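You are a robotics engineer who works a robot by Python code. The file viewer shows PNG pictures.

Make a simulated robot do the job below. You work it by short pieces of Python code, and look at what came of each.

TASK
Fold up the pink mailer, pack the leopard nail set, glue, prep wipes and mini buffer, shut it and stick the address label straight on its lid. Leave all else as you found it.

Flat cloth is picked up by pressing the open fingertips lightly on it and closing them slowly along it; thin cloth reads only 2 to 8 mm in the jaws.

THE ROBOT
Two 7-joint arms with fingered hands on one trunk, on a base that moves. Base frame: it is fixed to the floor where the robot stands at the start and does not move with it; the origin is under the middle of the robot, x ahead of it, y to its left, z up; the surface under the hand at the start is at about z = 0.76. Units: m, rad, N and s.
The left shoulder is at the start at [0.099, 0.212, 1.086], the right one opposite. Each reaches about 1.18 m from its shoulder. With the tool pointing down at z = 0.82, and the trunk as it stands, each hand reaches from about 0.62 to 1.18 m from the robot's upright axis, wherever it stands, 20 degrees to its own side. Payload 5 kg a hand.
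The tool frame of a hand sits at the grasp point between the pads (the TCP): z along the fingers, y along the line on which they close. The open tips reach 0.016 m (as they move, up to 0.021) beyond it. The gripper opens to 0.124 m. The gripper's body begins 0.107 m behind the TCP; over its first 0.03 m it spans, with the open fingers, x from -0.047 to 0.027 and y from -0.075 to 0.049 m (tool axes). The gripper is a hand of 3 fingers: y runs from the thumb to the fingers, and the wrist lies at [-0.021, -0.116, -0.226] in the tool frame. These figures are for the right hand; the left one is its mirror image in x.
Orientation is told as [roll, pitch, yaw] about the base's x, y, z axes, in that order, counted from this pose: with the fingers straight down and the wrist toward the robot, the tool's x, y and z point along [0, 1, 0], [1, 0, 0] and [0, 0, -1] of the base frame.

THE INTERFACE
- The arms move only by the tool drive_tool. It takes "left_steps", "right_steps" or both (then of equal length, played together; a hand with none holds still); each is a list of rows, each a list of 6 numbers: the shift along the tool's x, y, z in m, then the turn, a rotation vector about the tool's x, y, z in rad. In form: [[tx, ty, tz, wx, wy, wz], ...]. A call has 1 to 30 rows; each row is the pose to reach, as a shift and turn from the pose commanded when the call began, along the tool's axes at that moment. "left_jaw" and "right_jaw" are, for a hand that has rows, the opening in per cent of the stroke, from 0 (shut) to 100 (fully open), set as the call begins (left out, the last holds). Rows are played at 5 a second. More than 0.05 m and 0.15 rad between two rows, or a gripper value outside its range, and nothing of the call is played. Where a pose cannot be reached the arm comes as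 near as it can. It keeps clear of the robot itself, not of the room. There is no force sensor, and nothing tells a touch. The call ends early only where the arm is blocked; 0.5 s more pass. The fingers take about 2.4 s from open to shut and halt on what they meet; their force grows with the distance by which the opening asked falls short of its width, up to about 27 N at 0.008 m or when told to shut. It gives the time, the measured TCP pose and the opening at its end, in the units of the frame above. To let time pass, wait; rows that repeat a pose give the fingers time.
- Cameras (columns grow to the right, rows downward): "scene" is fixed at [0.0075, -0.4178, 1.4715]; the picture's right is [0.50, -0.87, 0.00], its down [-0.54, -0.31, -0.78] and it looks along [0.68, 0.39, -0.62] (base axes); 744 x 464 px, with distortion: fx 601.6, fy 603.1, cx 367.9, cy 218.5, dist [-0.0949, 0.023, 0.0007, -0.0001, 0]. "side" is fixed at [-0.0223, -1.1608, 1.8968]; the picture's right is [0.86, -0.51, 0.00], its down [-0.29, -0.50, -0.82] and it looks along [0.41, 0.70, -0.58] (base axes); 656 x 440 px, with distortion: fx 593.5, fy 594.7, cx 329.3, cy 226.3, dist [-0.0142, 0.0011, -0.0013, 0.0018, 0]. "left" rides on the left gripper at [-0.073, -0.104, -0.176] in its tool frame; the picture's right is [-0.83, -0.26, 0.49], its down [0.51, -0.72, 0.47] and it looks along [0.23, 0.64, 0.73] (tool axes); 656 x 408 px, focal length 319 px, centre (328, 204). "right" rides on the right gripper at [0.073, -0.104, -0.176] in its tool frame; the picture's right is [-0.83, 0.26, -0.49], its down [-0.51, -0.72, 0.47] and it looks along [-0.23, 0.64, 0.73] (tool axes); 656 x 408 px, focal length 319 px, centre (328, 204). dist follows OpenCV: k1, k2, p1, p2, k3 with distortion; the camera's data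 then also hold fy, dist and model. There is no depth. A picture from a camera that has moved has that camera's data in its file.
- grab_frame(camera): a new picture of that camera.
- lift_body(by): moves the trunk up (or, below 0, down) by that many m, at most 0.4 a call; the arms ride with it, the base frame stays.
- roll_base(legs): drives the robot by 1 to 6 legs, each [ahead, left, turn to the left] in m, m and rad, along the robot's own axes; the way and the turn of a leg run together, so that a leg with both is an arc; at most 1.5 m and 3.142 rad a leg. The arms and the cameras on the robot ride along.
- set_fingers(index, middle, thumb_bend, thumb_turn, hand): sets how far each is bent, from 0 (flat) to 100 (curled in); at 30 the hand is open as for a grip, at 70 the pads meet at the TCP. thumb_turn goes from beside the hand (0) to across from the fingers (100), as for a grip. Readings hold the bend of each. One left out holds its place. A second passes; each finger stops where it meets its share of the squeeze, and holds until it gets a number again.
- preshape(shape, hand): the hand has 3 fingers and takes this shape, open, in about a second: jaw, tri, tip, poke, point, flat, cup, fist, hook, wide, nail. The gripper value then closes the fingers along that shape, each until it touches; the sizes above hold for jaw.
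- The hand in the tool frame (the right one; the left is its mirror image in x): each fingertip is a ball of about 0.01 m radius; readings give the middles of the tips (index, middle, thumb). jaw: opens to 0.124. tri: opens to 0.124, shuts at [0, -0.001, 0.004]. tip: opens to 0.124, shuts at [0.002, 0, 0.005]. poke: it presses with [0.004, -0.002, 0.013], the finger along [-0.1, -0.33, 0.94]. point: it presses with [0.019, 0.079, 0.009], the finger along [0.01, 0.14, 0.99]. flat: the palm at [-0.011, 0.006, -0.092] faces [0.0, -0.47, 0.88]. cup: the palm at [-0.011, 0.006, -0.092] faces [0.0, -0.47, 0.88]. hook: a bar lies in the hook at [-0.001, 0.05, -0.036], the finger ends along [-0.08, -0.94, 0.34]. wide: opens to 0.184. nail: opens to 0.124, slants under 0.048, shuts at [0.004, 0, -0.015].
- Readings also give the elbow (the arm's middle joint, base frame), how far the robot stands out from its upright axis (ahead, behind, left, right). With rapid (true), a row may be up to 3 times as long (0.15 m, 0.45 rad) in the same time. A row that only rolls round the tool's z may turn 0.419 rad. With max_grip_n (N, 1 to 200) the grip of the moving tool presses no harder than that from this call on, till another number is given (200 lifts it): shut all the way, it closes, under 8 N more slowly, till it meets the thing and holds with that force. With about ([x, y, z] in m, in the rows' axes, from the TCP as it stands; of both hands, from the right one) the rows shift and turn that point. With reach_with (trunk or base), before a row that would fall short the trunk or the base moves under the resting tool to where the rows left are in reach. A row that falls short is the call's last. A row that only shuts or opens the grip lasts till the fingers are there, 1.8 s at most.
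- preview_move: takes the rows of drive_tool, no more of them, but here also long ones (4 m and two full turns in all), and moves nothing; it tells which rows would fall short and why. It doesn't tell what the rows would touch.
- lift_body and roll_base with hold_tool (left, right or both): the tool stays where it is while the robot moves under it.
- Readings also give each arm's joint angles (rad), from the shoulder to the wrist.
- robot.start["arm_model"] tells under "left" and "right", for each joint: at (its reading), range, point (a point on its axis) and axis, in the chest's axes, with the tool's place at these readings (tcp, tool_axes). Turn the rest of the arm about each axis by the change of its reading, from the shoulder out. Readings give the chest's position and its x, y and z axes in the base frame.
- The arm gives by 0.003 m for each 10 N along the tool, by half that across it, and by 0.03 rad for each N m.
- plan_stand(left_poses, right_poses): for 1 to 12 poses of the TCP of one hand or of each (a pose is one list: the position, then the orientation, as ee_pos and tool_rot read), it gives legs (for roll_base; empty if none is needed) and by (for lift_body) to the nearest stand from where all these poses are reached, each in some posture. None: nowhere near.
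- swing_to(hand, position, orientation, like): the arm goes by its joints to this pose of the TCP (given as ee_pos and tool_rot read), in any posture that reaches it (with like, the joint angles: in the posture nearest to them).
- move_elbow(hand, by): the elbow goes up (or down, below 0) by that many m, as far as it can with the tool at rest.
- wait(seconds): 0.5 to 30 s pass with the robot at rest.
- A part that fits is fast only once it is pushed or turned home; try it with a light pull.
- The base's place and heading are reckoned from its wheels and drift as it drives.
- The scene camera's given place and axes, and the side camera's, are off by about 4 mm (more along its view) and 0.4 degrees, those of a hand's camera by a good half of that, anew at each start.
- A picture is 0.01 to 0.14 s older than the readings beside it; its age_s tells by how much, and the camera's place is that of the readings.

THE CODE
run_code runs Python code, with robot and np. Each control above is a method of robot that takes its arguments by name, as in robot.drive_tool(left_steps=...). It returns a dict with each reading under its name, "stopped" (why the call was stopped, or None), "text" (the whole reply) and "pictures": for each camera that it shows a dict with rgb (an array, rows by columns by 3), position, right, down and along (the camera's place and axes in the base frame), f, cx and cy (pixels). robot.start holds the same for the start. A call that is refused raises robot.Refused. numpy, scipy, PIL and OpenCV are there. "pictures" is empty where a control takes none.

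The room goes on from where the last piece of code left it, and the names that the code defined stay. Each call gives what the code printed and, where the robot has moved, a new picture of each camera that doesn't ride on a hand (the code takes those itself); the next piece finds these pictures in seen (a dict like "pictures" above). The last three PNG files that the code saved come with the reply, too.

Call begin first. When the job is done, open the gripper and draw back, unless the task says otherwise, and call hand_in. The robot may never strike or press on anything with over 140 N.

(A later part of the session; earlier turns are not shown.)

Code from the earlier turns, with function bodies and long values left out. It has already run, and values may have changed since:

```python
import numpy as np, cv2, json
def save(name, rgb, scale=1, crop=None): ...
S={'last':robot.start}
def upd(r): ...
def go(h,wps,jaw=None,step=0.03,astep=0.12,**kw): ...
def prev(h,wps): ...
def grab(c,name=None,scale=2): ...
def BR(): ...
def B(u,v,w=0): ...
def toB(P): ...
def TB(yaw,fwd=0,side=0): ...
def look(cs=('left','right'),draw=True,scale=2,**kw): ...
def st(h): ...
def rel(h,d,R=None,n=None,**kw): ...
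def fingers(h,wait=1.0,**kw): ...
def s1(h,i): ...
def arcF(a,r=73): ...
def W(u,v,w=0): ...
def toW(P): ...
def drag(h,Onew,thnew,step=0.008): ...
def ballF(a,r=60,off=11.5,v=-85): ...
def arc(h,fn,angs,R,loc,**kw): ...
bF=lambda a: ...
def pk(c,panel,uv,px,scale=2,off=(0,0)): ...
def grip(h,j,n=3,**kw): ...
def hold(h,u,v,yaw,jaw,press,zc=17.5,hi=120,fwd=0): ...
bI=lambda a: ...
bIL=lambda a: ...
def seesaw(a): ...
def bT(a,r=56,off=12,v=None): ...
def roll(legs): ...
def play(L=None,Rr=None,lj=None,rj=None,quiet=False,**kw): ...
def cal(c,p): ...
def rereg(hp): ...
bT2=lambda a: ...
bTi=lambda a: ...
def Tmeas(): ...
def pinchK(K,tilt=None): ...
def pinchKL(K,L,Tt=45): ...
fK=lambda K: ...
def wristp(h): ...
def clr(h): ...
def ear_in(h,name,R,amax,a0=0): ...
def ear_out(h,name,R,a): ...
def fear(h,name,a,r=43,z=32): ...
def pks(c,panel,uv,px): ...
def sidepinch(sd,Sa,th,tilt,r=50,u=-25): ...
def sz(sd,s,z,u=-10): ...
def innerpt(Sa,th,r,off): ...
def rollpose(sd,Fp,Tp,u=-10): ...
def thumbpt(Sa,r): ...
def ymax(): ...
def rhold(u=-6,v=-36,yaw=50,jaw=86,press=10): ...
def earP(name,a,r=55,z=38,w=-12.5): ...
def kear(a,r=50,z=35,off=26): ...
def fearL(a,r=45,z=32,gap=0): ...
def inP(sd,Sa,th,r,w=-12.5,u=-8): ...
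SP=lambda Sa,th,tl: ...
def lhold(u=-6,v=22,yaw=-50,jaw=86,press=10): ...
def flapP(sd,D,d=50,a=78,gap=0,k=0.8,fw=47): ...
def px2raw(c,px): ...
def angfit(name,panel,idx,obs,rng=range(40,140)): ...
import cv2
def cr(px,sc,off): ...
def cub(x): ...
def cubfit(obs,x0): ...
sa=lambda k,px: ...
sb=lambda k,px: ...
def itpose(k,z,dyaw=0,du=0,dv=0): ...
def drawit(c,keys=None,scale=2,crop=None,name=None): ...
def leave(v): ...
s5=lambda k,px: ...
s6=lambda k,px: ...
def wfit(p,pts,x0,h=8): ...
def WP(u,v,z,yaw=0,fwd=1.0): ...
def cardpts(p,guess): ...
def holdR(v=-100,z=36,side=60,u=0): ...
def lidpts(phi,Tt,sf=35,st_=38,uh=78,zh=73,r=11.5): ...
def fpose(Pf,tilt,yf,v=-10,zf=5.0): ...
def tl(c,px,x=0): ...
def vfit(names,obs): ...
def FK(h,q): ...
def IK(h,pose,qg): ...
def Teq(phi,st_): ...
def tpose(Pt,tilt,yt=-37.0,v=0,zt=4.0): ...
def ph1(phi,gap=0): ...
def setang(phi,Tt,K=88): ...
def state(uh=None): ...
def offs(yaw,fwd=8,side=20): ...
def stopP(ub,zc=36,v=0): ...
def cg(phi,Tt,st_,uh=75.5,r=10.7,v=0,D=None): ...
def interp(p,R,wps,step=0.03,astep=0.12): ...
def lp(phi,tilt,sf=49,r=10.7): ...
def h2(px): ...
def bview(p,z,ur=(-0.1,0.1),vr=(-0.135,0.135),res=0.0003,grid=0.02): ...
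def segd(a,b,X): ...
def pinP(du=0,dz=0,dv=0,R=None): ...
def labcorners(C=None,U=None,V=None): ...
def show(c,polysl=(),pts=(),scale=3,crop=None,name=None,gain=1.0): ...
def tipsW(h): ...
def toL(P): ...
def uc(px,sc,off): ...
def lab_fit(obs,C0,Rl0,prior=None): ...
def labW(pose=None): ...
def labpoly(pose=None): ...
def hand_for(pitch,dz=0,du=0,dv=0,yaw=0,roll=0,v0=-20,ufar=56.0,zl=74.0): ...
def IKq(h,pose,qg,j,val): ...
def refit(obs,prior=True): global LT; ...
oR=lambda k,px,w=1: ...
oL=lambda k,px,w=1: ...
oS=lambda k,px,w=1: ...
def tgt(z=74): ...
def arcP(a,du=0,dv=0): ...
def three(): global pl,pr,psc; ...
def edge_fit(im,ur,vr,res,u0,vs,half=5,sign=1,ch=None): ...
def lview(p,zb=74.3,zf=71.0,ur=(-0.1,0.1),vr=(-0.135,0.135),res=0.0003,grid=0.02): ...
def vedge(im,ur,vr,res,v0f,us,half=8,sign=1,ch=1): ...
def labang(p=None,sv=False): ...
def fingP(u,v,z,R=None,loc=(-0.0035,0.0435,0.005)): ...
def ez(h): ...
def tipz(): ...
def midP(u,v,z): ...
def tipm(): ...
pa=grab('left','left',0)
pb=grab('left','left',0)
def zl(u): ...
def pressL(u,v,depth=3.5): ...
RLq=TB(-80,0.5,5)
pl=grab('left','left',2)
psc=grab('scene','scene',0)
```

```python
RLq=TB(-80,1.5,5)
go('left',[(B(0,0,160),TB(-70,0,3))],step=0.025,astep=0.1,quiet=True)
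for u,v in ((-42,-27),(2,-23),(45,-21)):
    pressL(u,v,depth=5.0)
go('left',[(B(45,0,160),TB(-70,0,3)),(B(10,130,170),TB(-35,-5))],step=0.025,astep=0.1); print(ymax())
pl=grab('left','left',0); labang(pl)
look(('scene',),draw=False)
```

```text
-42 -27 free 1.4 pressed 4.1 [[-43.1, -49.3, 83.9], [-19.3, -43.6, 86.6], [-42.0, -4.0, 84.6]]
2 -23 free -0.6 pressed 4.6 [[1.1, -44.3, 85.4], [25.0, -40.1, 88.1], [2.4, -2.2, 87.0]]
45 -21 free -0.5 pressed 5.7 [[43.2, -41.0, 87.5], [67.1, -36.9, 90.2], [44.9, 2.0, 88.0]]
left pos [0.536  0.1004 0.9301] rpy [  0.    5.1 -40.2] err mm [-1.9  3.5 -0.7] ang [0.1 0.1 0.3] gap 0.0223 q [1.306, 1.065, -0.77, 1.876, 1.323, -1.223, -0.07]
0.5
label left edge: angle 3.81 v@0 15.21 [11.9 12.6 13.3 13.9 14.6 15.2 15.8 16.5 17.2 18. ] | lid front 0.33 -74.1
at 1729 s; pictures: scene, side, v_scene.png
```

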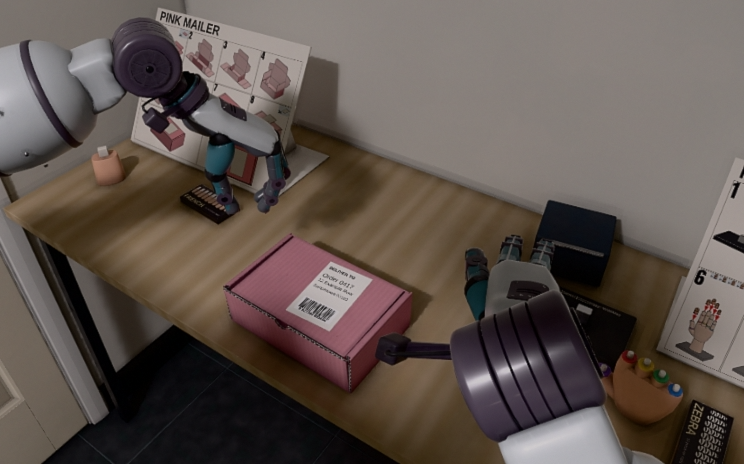

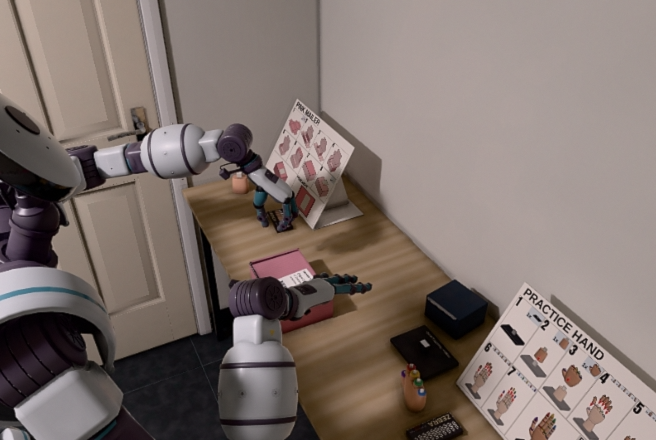

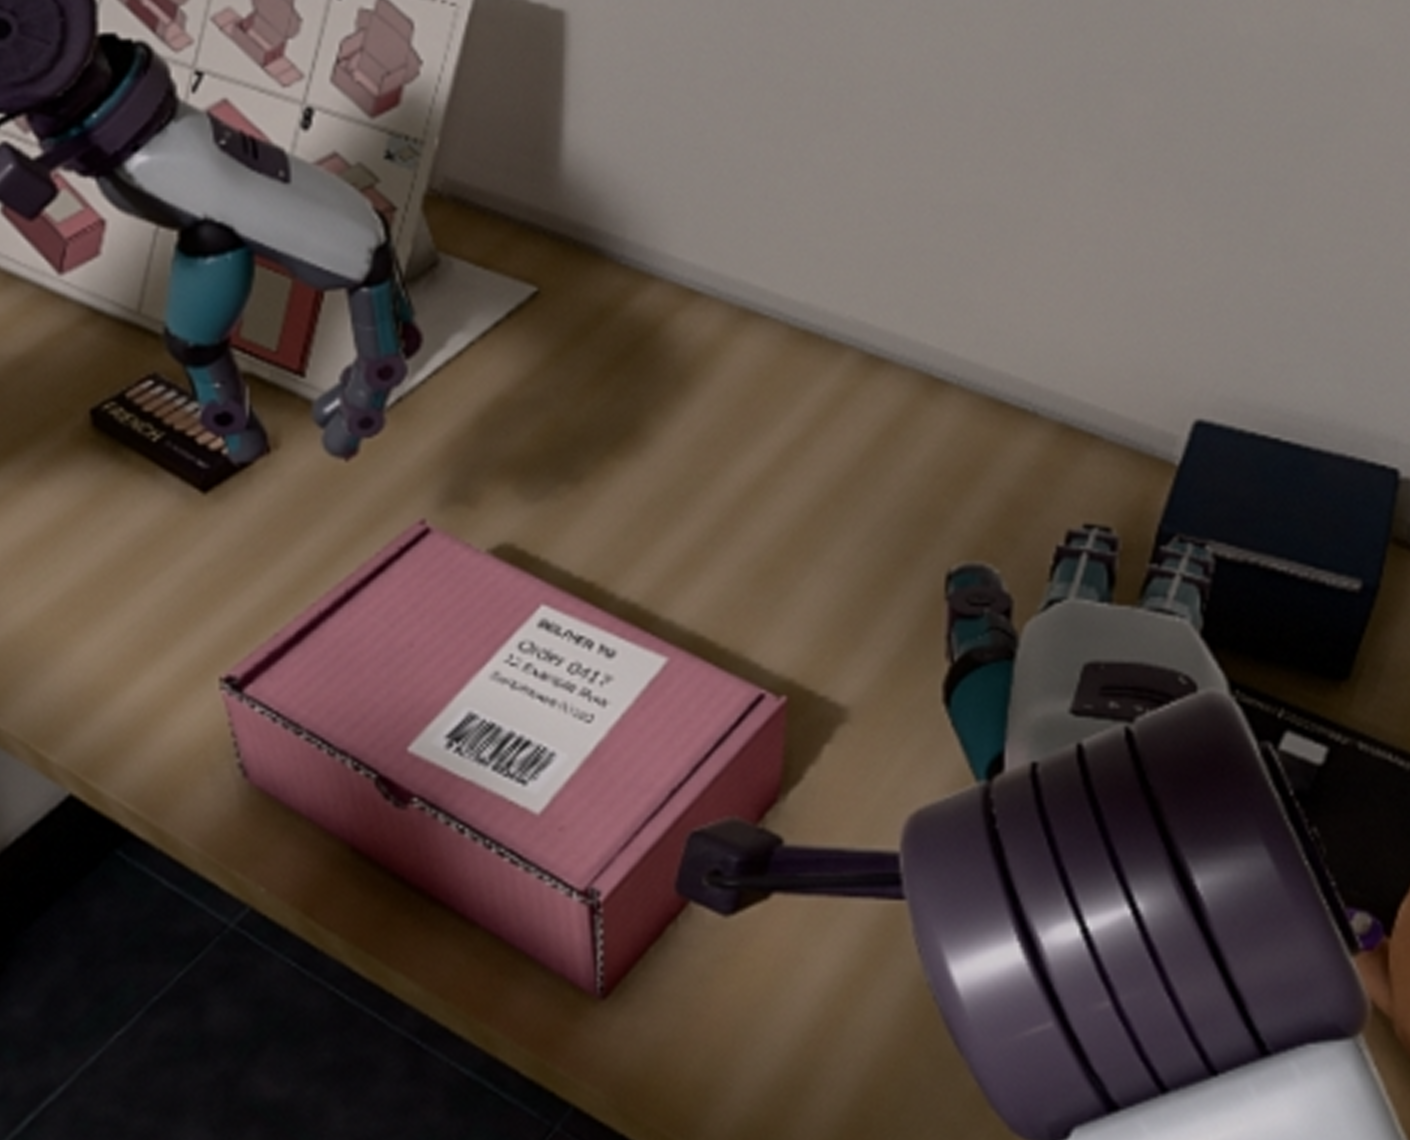

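```python
wl=(B(-10,150,230),TB(-30,-5)); print(prev('left',wl))
go('left',wl,jaw=100,step=0.02); print(ymax())
upd(robot.preshape(shape='jaw',hand='right'))
wr=(B(0,-330,250),TB(15,15)); print(prev('right',wr))
go('right',wr,jaw=100,step=0.02,max_grip_n=200)
pA=grab('scene','scene',0)
upd(robot.wait(seconds=20))
pB_=grab('scene','scene',0); pS=grab('side','side',0)
print(S['last']['left_finger_gap'],S['last']['right_finger_gap'])
d=np.abs(pA['rgb'].astype(float)-pB_['rgb'].astype(float)).mean(2); print('box diff',cv2.GaussianBlur(d,(0,0),1.5)[230:395,220:415].max())
s0=robot.start['pictures']
save('cmp_scene.png',np.vstack([np.asarray(s0['scene']['rgb']),pB_['rgb']]).astype(np.uint8),1.5)
save('cmp_side.png',np.vstack([np.asarray(s0['side']['rgb']),pS['rgb']]).astype(np.uint8),1.6)
pl=grab('left','left',2)
```

```text
every row is in reach
left fingertips at the last pose, as now bent (base frame): [[0.531, 0.101, 0.984], [0.545, 0.121, 0.984], [0.5, 0.134, 0.989]]
left pos [0.5192 0.1187 0.99  ] rpy [ -0.2   5.2 -35.2] err mm [-0.7 -0.1 -0.8] ang [-0.   0.2  0.3] gap 0.0854 q [1.347, 1.127, -0.717, 1.937, 1.354, -1.295, 0.038]
0.515
every row is in reach
right fingertips at the last pose, as now bent (base frame): [[0.555, -0.34, 1.026], [0.561, -0.365, 1.025], [0.422, -0.364, 0.989]]
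right pos [ 0.4862 -0.3621  1.0103] rpy [ -0.  -14.8   9.7] err mm [ 2.3 -2.1 -0.5] ang [-0.   0.2  0.2] gap 0.1166 q [0.991, 0.597, -0.389, 2.365, 0.449, -1.656, 0.59]
0.1181 0.1166
box diff 1.4424347398146333
at 1757 s; pictures: scene, side, cmp_scene.png, cmp_side.png, left.png
```

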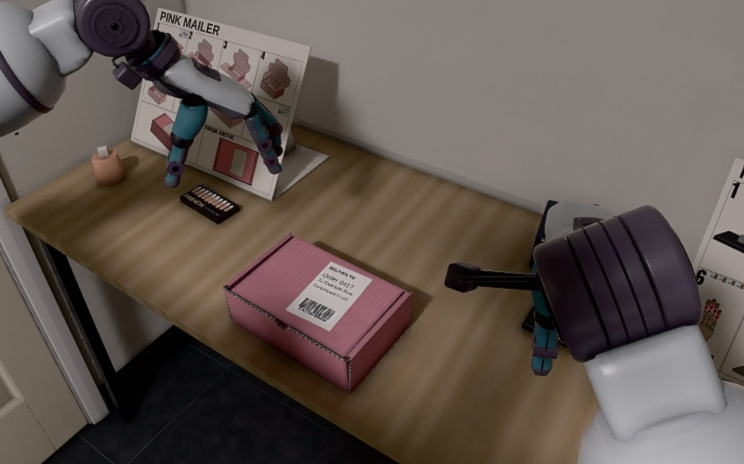

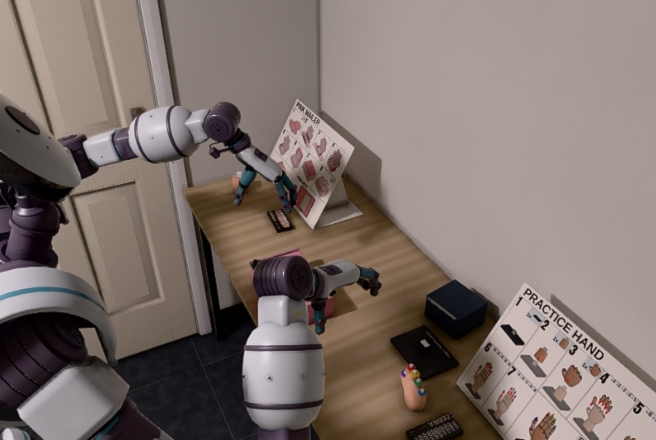

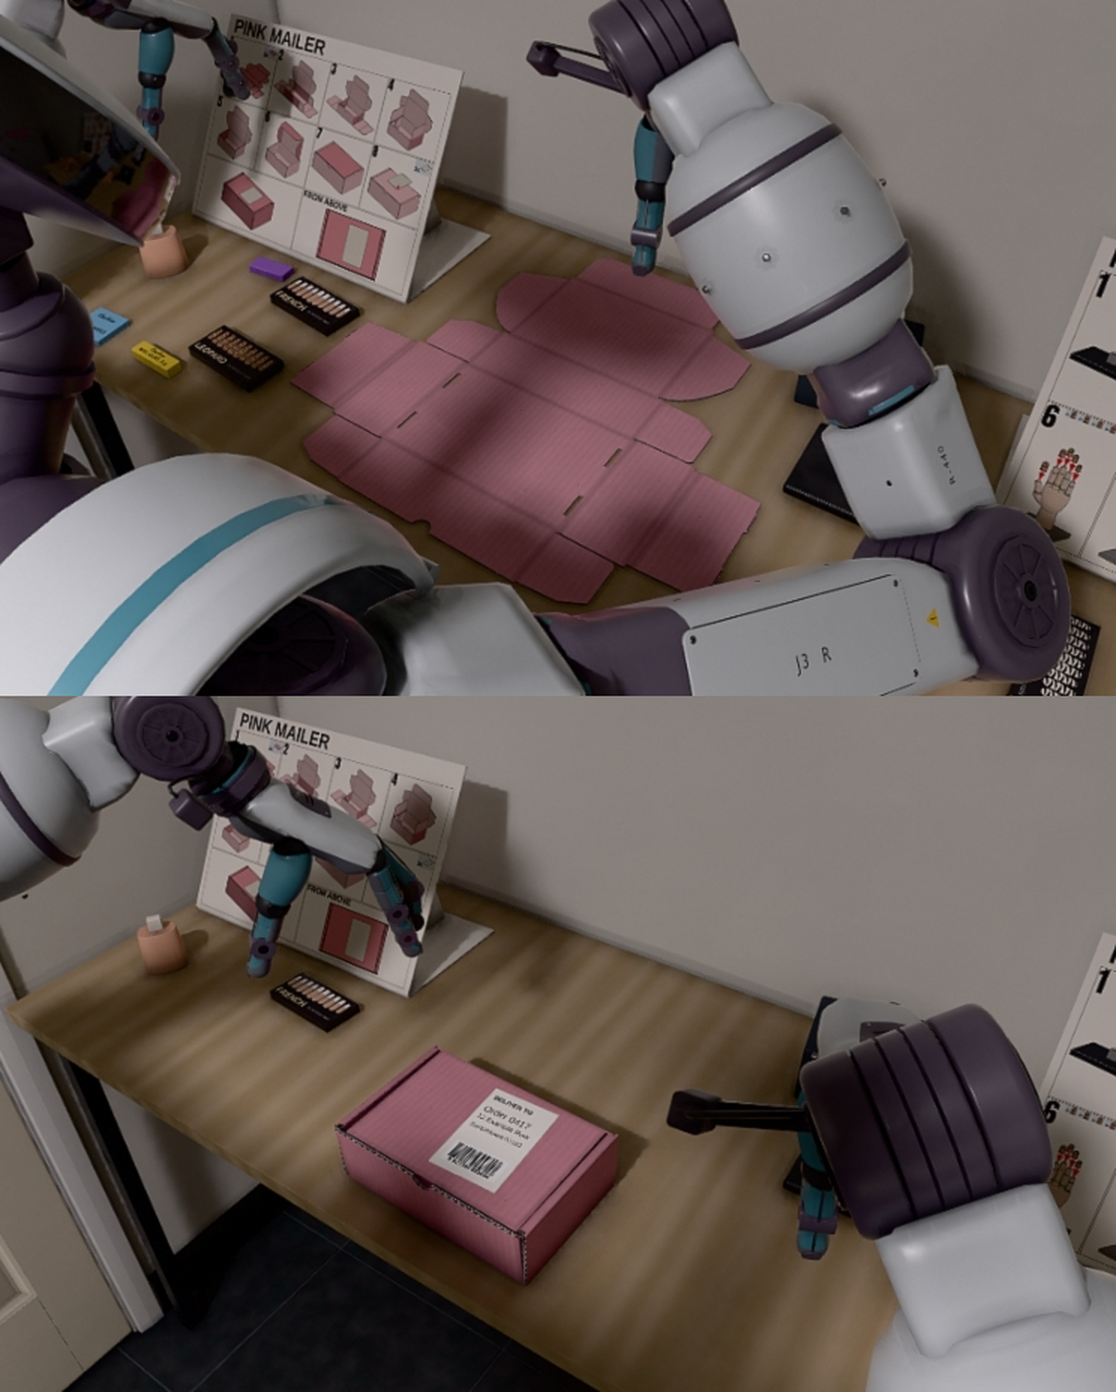

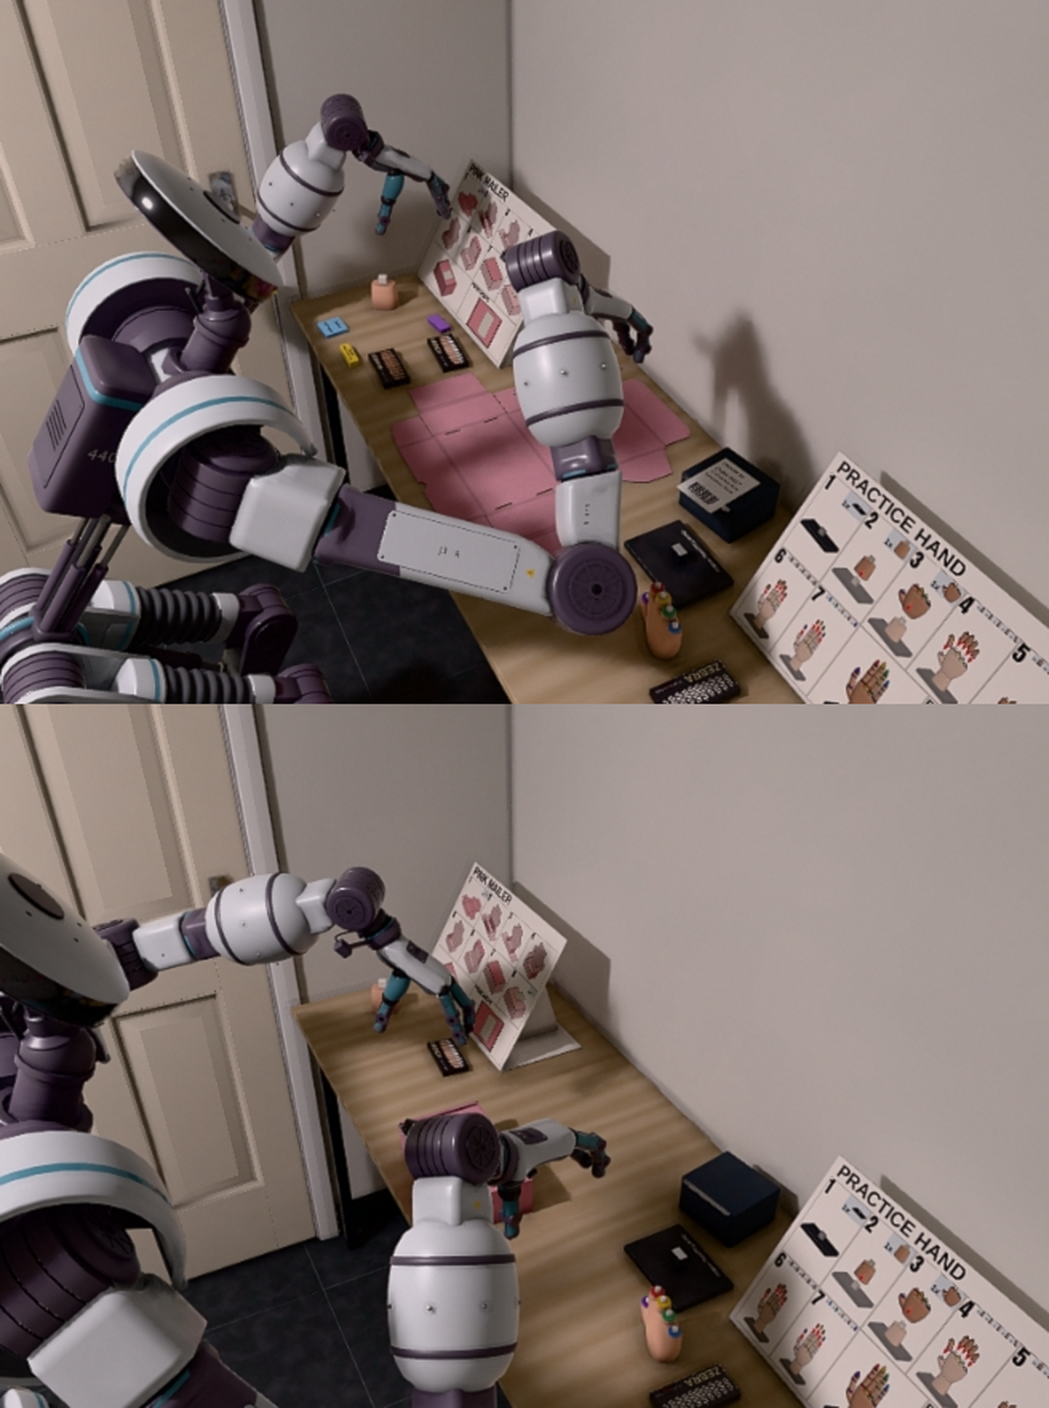

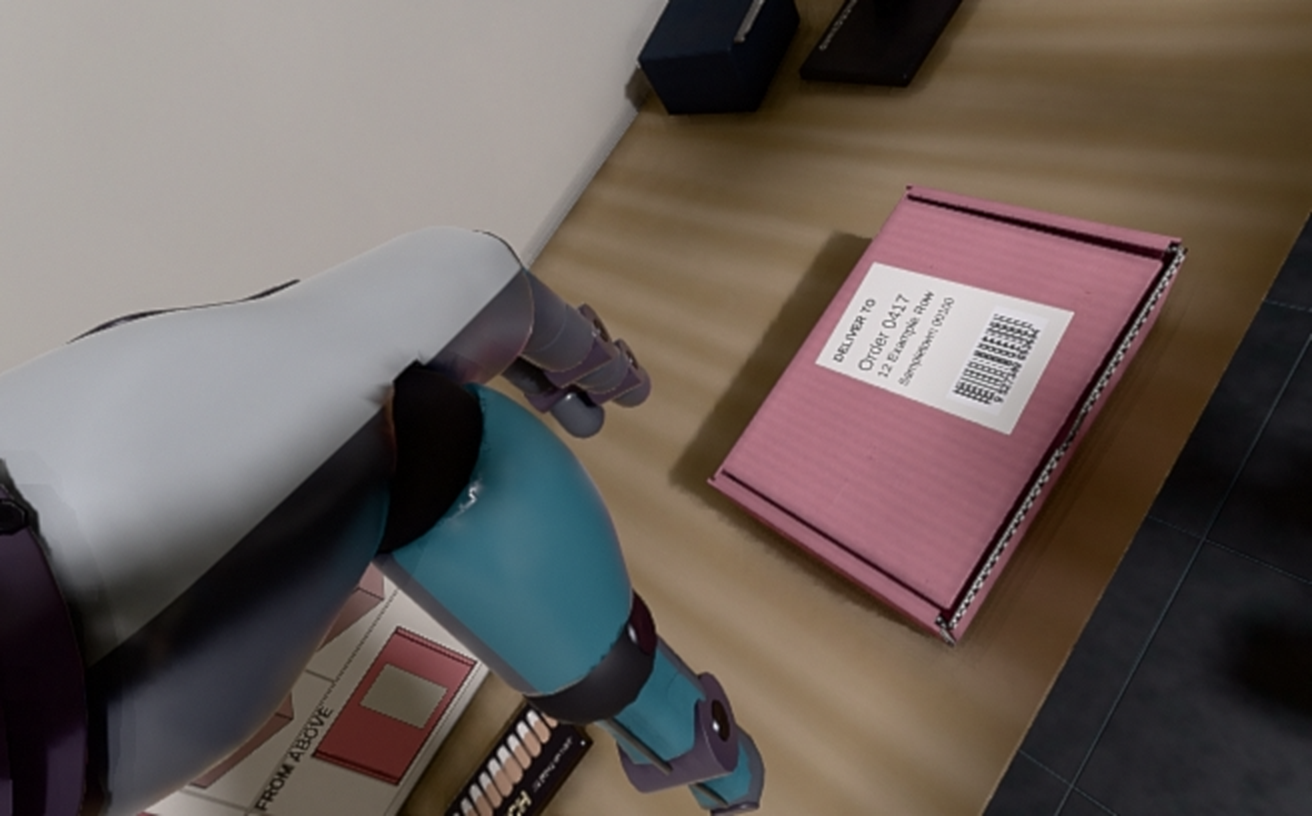

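Request:
hand_in()

```text
Handed in.
```

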